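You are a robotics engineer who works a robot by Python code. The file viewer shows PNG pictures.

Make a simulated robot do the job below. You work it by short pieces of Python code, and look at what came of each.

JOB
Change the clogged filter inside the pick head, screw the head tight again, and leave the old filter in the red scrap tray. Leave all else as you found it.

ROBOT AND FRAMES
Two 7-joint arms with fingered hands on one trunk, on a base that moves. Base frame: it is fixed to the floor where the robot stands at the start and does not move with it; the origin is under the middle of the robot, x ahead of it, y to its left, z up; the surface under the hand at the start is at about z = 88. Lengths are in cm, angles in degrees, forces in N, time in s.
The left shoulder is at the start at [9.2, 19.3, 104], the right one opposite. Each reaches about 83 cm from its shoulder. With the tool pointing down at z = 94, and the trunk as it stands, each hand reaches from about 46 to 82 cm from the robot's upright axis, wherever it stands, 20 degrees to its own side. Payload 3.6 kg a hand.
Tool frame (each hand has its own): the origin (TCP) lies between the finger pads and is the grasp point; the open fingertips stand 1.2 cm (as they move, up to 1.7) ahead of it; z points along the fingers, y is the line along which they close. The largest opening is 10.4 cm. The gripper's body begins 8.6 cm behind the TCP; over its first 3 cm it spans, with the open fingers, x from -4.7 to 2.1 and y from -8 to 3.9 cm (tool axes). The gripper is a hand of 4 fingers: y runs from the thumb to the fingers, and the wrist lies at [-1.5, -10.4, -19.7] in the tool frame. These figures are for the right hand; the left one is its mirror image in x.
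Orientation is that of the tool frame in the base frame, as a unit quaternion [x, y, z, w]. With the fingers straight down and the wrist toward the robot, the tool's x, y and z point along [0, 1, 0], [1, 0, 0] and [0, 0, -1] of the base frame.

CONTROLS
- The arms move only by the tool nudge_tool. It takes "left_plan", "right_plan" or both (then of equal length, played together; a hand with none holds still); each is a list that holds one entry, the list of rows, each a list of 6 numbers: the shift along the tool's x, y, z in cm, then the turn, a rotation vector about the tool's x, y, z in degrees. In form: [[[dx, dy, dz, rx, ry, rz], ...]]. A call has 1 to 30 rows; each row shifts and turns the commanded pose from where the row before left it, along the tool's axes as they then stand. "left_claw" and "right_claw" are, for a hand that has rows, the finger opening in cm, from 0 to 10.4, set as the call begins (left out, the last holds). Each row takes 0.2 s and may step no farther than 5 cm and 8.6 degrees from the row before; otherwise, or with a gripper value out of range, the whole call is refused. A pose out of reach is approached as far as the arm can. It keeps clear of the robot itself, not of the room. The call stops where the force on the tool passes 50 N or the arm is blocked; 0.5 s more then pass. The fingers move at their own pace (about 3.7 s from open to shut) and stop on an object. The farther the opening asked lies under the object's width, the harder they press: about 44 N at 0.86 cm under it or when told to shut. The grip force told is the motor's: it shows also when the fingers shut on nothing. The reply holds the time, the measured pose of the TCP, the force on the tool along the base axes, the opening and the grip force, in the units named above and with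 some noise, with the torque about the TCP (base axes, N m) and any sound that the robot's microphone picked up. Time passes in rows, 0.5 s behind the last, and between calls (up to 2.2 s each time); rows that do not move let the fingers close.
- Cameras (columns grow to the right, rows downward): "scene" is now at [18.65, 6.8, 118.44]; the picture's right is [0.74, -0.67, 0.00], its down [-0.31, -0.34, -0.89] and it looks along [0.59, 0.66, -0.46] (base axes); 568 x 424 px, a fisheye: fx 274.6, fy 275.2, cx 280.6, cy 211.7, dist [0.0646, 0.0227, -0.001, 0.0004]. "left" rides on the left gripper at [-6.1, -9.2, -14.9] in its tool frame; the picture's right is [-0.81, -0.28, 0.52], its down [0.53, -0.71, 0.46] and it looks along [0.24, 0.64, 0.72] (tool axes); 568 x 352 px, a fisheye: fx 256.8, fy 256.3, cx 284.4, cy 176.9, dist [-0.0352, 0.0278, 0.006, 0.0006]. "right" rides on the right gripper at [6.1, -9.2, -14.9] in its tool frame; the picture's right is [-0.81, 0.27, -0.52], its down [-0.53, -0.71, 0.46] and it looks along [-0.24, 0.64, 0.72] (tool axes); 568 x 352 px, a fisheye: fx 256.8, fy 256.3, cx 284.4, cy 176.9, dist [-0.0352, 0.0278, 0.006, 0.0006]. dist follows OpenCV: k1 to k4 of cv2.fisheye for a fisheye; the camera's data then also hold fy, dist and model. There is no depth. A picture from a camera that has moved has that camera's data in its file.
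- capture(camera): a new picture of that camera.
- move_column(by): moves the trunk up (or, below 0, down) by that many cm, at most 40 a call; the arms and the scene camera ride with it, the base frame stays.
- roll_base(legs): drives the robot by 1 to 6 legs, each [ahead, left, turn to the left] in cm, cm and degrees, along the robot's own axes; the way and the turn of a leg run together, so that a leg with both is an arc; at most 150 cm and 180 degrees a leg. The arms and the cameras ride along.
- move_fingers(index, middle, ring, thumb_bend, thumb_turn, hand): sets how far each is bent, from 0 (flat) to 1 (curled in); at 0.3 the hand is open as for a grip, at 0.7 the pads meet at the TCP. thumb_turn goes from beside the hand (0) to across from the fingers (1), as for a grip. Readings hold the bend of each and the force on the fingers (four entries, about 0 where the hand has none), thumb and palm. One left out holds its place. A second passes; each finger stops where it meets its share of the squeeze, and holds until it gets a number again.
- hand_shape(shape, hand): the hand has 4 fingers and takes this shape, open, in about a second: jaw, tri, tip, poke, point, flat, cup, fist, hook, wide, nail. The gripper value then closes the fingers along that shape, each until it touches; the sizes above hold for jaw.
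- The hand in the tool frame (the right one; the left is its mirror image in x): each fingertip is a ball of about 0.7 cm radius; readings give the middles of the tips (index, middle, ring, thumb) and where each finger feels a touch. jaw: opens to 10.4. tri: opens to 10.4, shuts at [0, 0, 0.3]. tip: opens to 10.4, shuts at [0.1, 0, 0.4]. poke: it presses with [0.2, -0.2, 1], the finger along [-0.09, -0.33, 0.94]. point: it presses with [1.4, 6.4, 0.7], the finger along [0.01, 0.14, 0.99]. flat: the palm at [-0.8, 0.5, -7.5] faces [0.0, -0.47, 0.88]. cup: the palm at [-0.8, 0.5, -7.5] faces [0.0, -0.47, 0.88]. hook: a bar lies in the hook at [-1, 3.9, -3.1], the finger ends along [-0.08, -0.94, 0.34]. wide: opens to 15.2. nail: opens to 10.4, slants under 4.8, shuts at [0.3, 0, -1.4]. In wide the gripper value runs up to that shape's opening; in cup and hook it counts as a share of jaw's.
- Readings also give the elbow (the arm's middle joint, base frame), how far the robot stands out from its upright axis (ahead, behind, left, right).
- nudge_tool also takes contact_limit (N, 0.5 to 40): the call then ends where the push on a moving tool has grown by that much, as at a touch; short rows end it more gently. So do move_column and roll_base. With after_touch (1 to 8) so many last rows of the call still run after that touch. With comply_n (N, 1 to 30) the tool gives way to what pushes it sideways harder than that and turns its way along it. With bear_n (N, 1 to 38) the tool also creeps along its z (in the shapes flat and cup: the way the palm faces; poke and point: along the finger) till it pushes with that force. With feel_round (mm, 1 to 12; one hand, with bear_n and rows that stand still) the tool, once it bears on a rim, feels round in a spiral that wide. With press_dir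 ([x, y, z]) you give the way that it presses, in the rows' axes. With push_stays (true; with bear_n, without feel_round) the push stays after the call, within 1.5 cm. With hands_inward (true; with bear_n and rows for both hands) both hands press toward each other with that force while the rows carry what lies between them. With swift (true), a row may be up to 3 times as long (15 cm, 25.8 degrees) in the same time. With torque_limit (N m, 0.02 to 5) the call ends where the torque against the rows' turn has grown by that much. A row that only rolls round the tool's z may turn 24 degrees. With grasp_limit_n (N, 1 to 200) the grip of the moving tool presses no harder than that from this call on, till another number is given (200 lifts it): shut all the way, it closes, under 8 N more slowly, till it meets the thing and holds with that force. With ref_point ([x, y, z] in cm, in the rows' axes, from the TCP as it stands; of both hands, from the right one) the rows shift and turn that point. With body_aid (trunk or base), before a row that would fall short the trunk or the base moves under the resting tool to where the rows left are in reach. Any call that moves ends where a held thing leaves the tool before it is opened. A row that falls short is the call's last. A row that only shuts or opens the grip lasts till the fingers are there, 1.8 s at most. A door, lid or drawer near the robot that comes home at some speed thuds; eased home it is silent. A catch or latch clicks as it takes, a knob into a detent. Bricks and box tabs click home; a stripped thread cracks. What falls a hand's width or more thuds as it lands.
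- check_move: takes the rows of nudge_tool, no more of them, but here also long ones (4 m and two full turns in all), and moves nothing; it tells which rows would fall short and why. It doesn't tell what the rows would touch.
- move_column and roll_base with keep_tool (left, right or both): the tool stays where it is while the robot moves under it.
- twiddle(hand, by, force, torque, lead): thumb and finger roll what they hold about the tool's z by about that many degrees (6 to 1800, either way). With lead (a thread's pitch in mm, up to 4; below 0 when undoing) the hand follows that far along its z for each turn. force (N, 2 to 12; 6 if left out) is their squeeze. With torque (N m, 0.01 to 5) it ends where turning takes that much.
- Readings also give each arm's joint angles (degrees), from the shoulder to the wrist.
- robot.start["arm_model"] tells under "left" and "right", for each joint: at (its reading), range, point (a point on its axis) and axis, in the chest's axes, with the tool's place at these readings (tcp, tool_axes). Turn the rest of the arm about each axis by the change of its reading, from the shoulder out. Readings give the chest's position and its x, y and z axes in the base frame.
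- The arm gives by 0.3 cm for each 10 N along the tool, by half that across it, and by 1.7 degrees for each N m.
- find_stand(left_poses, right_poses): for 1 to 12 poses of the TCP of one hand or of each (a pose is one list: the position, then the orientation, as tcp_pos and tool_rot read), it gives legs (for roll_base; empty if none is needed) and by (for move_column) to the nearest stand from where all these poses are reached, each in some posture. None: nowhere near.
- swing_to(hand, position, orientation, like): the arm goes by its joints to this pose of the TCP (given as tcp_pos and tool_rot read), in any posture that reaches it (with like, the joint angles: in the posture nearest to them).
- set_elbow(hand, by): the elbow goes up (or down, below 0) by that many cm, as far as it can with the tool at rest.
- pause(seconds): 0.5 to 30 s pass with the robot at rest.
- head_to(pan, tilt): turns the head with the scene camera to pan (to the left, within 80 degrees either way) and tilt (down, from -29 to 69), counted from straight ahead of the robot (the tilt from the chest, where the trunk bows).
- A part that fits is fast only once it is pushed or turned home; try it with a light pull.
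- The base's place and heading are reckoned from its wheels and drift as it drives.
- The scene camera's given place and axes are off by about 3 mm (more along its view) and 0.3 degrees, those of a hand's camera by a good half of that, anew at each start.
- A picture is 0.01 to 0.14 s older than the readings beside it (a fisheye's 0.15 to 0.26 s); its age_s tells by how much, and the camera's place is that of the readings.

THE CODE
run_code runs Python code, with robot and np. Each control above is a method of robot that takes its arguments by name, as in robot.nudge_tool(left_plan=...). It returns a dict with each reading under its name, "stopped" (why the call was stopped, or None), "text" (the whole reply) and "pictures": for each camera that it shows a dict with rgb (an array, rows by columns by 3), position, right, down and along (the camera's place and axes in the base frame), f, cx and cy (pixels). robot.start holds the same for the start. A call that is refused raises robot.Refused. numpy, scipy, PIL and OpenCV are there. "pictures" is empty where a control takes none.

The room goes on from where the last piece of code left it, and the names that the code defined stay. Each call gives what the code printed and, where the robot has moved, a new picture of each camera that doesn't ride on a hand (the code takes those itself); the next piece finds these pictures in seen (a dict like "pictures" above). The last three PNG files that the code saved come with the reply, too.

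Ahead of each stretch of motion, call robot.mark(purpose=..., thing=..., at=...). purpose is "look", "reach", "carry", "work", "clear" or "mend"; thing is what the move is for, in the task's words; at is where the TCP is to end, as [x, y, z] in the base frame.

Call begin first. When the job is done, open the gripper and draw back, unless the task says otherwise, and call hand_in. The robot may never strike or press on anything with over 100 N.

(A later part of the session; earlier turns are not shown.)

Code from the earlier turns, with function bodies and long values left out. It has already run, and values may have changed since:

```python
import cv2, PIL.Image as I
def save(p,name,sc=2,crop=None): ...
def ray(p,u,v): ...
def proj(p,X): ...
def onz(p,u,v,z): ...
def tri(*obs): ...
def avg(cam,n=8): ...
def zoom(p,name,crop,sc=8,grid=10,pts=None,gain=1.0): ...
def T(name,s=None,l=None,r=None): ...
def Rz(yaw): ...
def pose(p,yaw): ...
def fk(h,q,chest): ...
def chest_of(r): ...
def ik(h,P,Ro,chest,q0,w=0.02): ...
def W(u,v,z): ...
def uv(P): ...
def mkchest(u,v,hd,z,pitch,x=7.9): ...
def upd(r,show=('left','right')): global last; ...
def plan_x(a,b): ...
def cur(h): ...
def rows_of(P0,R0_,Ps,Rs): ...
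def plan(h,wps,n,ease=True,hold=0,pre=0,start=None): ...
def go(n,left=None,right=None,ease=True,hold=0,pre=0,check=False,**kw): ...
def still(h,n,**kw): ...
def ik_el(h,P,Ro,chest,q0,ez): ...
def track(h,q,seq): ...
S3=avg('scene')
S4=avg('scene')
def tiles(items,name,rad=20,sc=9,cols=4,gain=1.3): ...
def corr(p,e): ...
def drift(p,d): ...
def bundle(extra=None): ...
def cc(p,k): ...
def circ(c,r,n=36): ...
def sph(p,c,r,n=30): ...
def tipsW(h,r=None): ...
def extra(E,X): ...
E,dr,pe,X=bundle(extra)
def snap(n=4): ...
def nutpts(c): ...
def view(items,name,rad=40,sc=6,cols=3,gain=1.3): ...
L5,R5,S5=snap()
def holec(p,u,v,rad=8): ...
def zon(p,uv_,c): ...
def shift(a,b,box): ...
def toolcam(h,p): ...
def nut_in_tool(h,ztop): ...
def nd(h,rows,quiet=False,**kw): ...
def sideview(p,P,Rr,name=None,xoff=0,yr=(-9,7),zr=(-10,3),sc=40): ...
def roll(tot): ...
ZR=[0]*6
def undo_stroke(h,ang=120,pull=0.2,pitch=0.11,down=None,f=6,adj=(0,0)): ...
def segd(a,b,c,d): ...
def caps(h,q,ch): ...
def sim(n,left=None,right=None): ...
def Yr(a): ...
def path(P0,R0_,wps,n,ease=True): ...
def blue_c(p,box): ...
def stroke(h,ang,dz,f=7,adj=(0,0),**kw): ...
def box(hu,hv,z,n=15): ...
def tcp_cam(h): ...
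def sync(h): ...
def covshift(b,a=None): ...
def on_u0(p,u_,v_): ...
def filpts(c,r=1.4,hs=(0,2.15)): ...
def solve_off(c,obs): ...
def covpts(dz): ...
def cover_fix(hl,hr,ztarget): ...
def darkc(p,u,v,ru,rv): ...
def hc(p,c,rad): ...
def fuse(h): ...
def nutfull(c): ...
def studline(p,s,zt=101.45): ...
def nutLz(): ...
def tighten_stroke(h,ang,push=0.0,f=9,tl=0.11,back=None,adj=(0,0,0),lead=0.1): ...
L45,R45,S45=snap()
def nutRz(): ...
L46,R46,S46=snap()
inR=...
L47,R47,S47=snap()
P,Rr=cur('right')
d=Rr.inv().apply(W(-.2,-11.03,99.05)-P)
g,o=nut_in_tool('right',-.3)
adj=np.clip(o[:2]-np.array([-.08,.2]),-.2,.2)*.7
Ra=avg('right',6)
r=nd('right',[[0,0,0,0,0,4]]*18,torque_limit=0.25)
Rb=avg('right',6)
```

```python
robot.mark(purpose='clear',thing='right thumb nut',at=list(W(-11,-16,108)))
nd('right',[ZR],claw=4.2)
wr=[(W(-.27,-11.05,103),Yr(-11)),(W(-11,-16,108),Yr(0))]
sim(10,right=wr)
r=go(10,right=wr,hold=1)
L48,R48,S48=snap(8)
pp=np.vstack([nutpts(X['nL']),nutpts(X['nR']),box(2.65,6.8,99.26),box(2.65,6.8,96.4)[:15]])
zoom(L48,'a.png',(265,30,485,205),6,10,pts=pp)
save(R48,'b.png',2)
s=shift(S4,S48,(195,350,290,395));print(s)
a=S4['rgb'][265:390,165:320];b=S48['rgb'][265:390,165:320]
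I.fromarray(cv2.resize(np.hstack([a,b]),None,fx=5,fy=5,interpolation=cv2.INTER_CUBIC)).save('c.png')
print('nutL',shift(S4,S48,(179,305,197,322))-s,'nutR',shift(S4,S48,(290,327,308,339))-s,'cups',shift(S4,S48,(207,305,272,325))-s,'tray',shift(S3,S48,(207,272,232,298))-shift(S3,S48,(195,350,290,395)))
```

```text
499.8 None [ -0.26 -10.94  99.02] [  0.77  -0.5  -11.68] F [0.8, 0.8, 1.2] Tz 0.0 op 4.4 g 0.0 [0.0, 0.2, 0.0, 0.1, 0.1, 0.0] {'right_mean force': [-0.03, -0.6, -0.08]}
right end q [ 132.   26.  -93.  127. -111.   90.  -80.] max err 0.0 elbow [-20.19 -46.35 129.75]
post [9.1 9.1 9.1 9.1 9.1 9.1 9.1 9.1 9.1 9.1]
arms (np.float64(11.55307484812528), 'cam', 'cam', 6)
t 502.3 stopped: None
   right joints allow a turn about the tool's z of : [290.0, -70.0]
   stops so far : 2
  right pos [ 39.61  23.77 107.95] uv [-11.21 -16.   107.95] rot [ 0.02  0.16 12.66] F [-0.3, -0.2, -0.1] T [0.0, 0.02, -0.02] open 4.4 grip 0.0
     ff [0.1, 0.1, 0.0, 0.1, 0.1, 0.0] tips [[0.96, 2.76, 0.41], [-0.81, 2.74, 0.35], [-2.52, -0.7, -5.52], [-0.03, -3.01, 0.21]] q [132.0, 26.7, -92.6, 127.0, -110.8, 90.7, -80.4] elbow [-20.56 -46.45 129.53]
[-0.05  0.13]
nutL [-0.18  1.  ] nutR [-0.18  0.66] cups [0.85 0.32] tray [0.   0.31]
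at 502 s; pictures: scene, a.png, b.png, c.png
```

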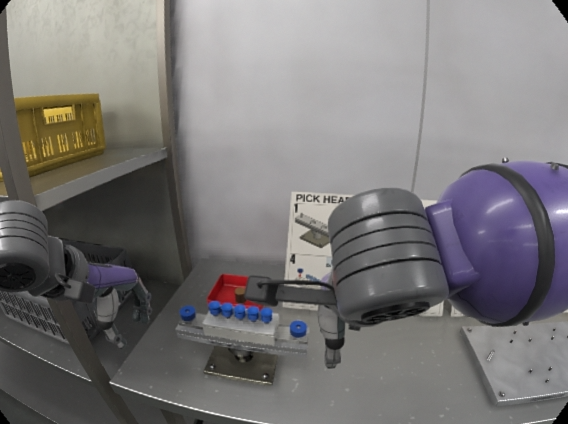

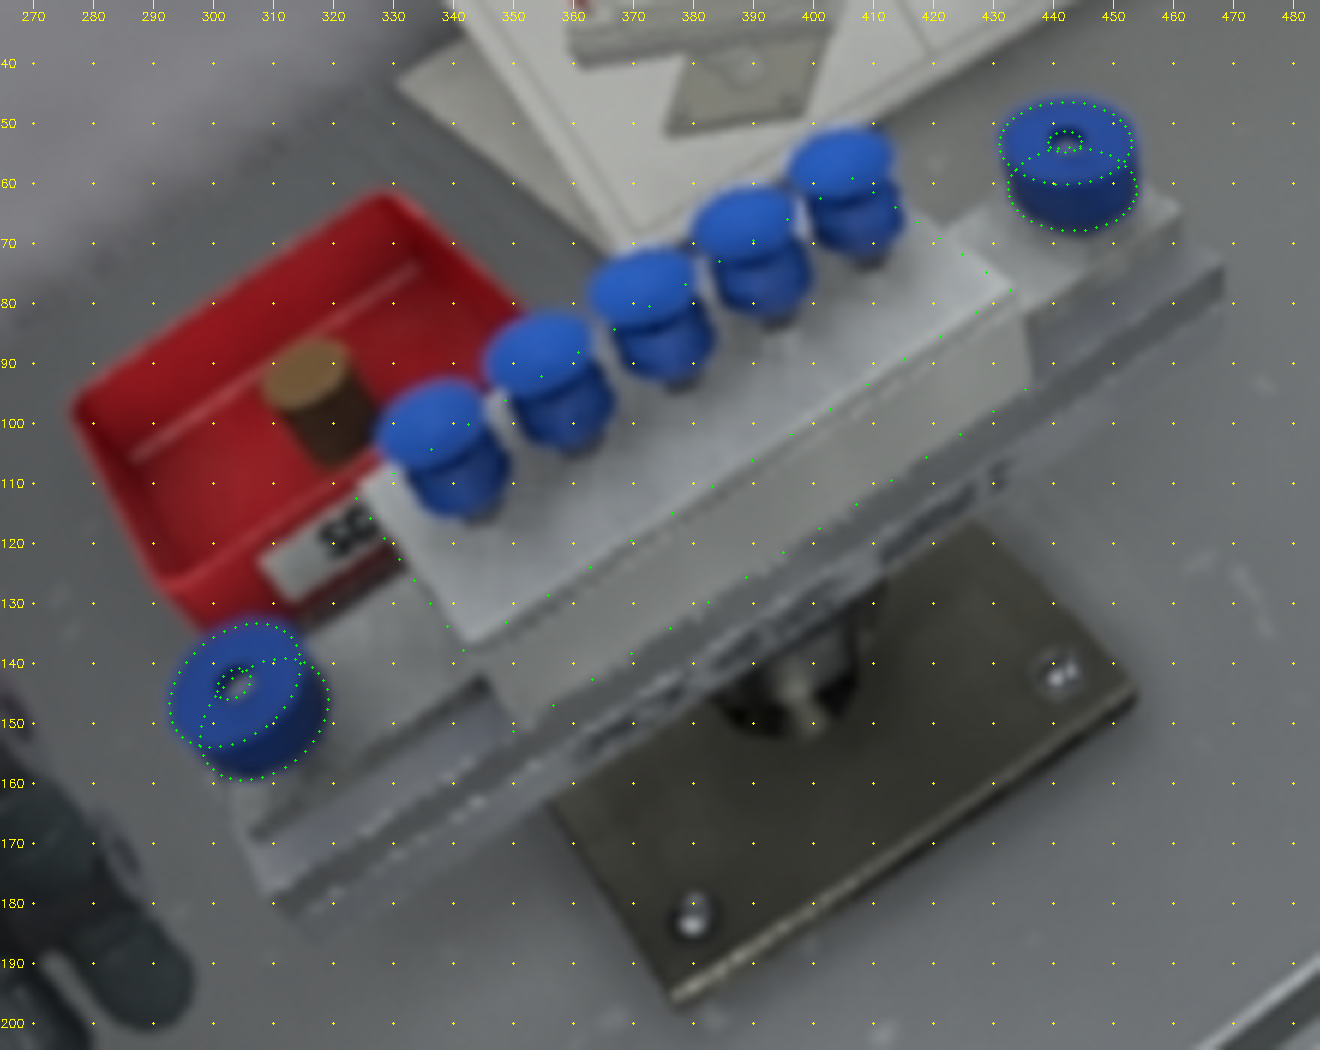

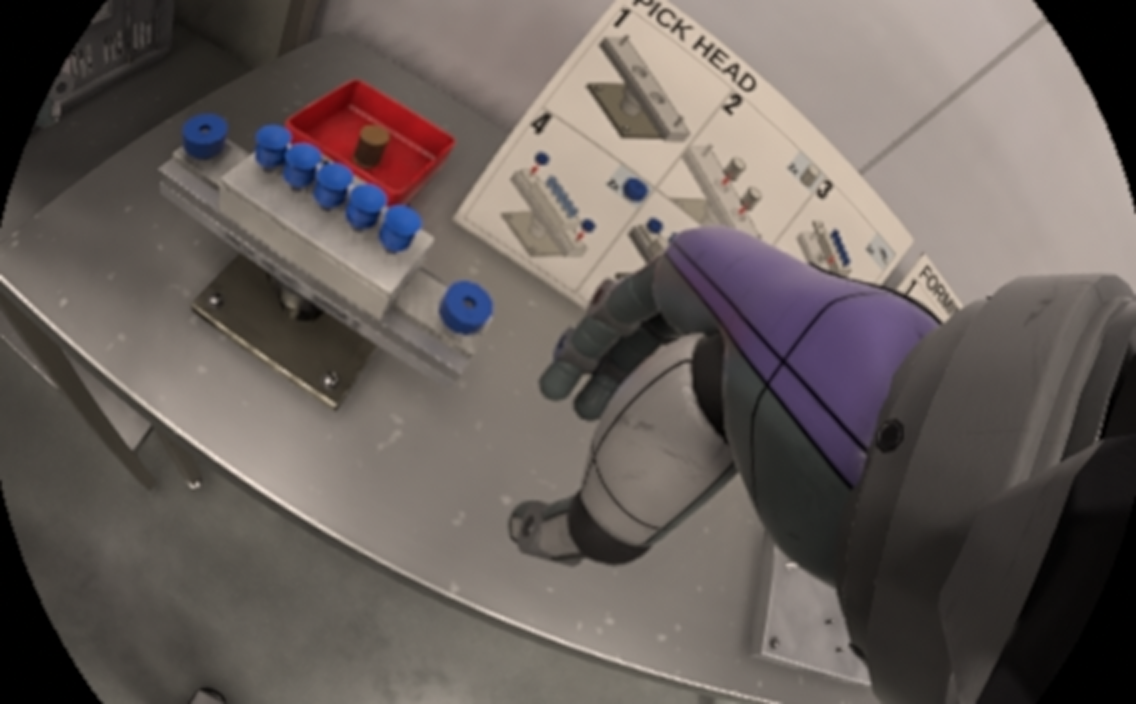

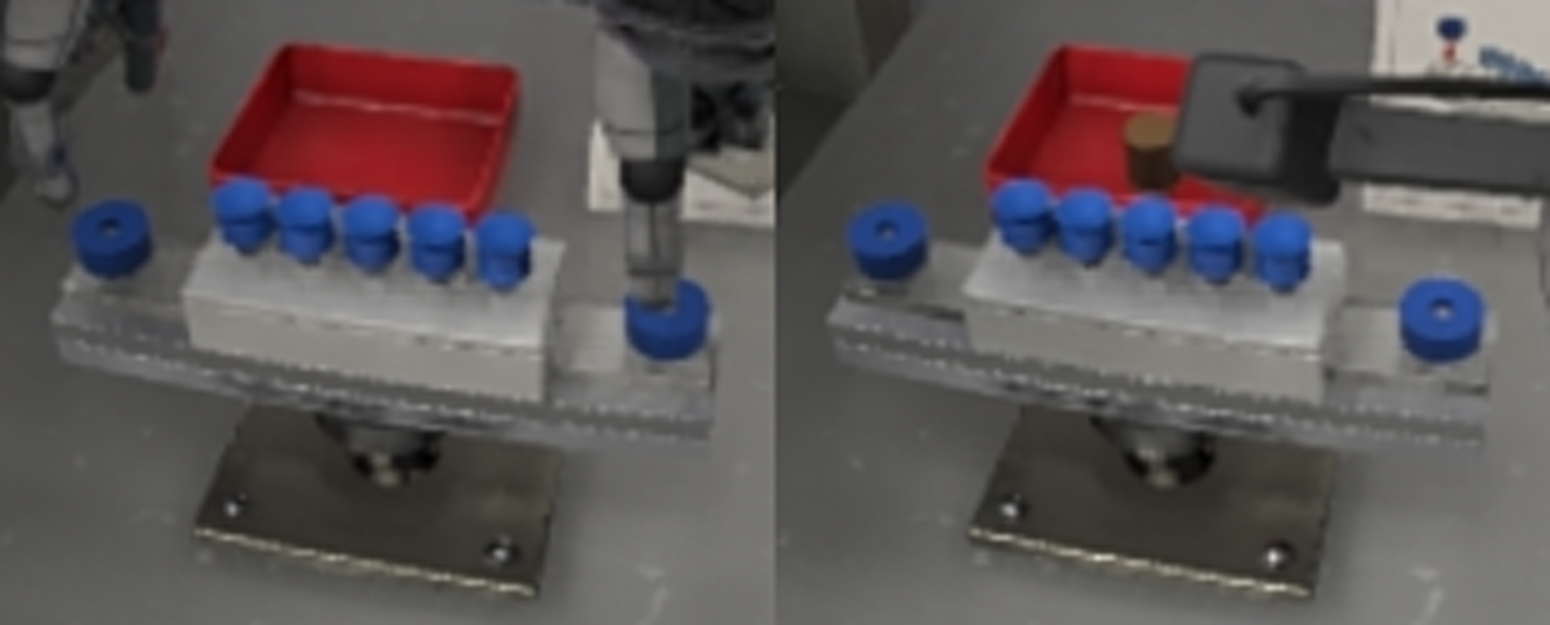

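Request:
hand_in()

```text
Handed in.
```

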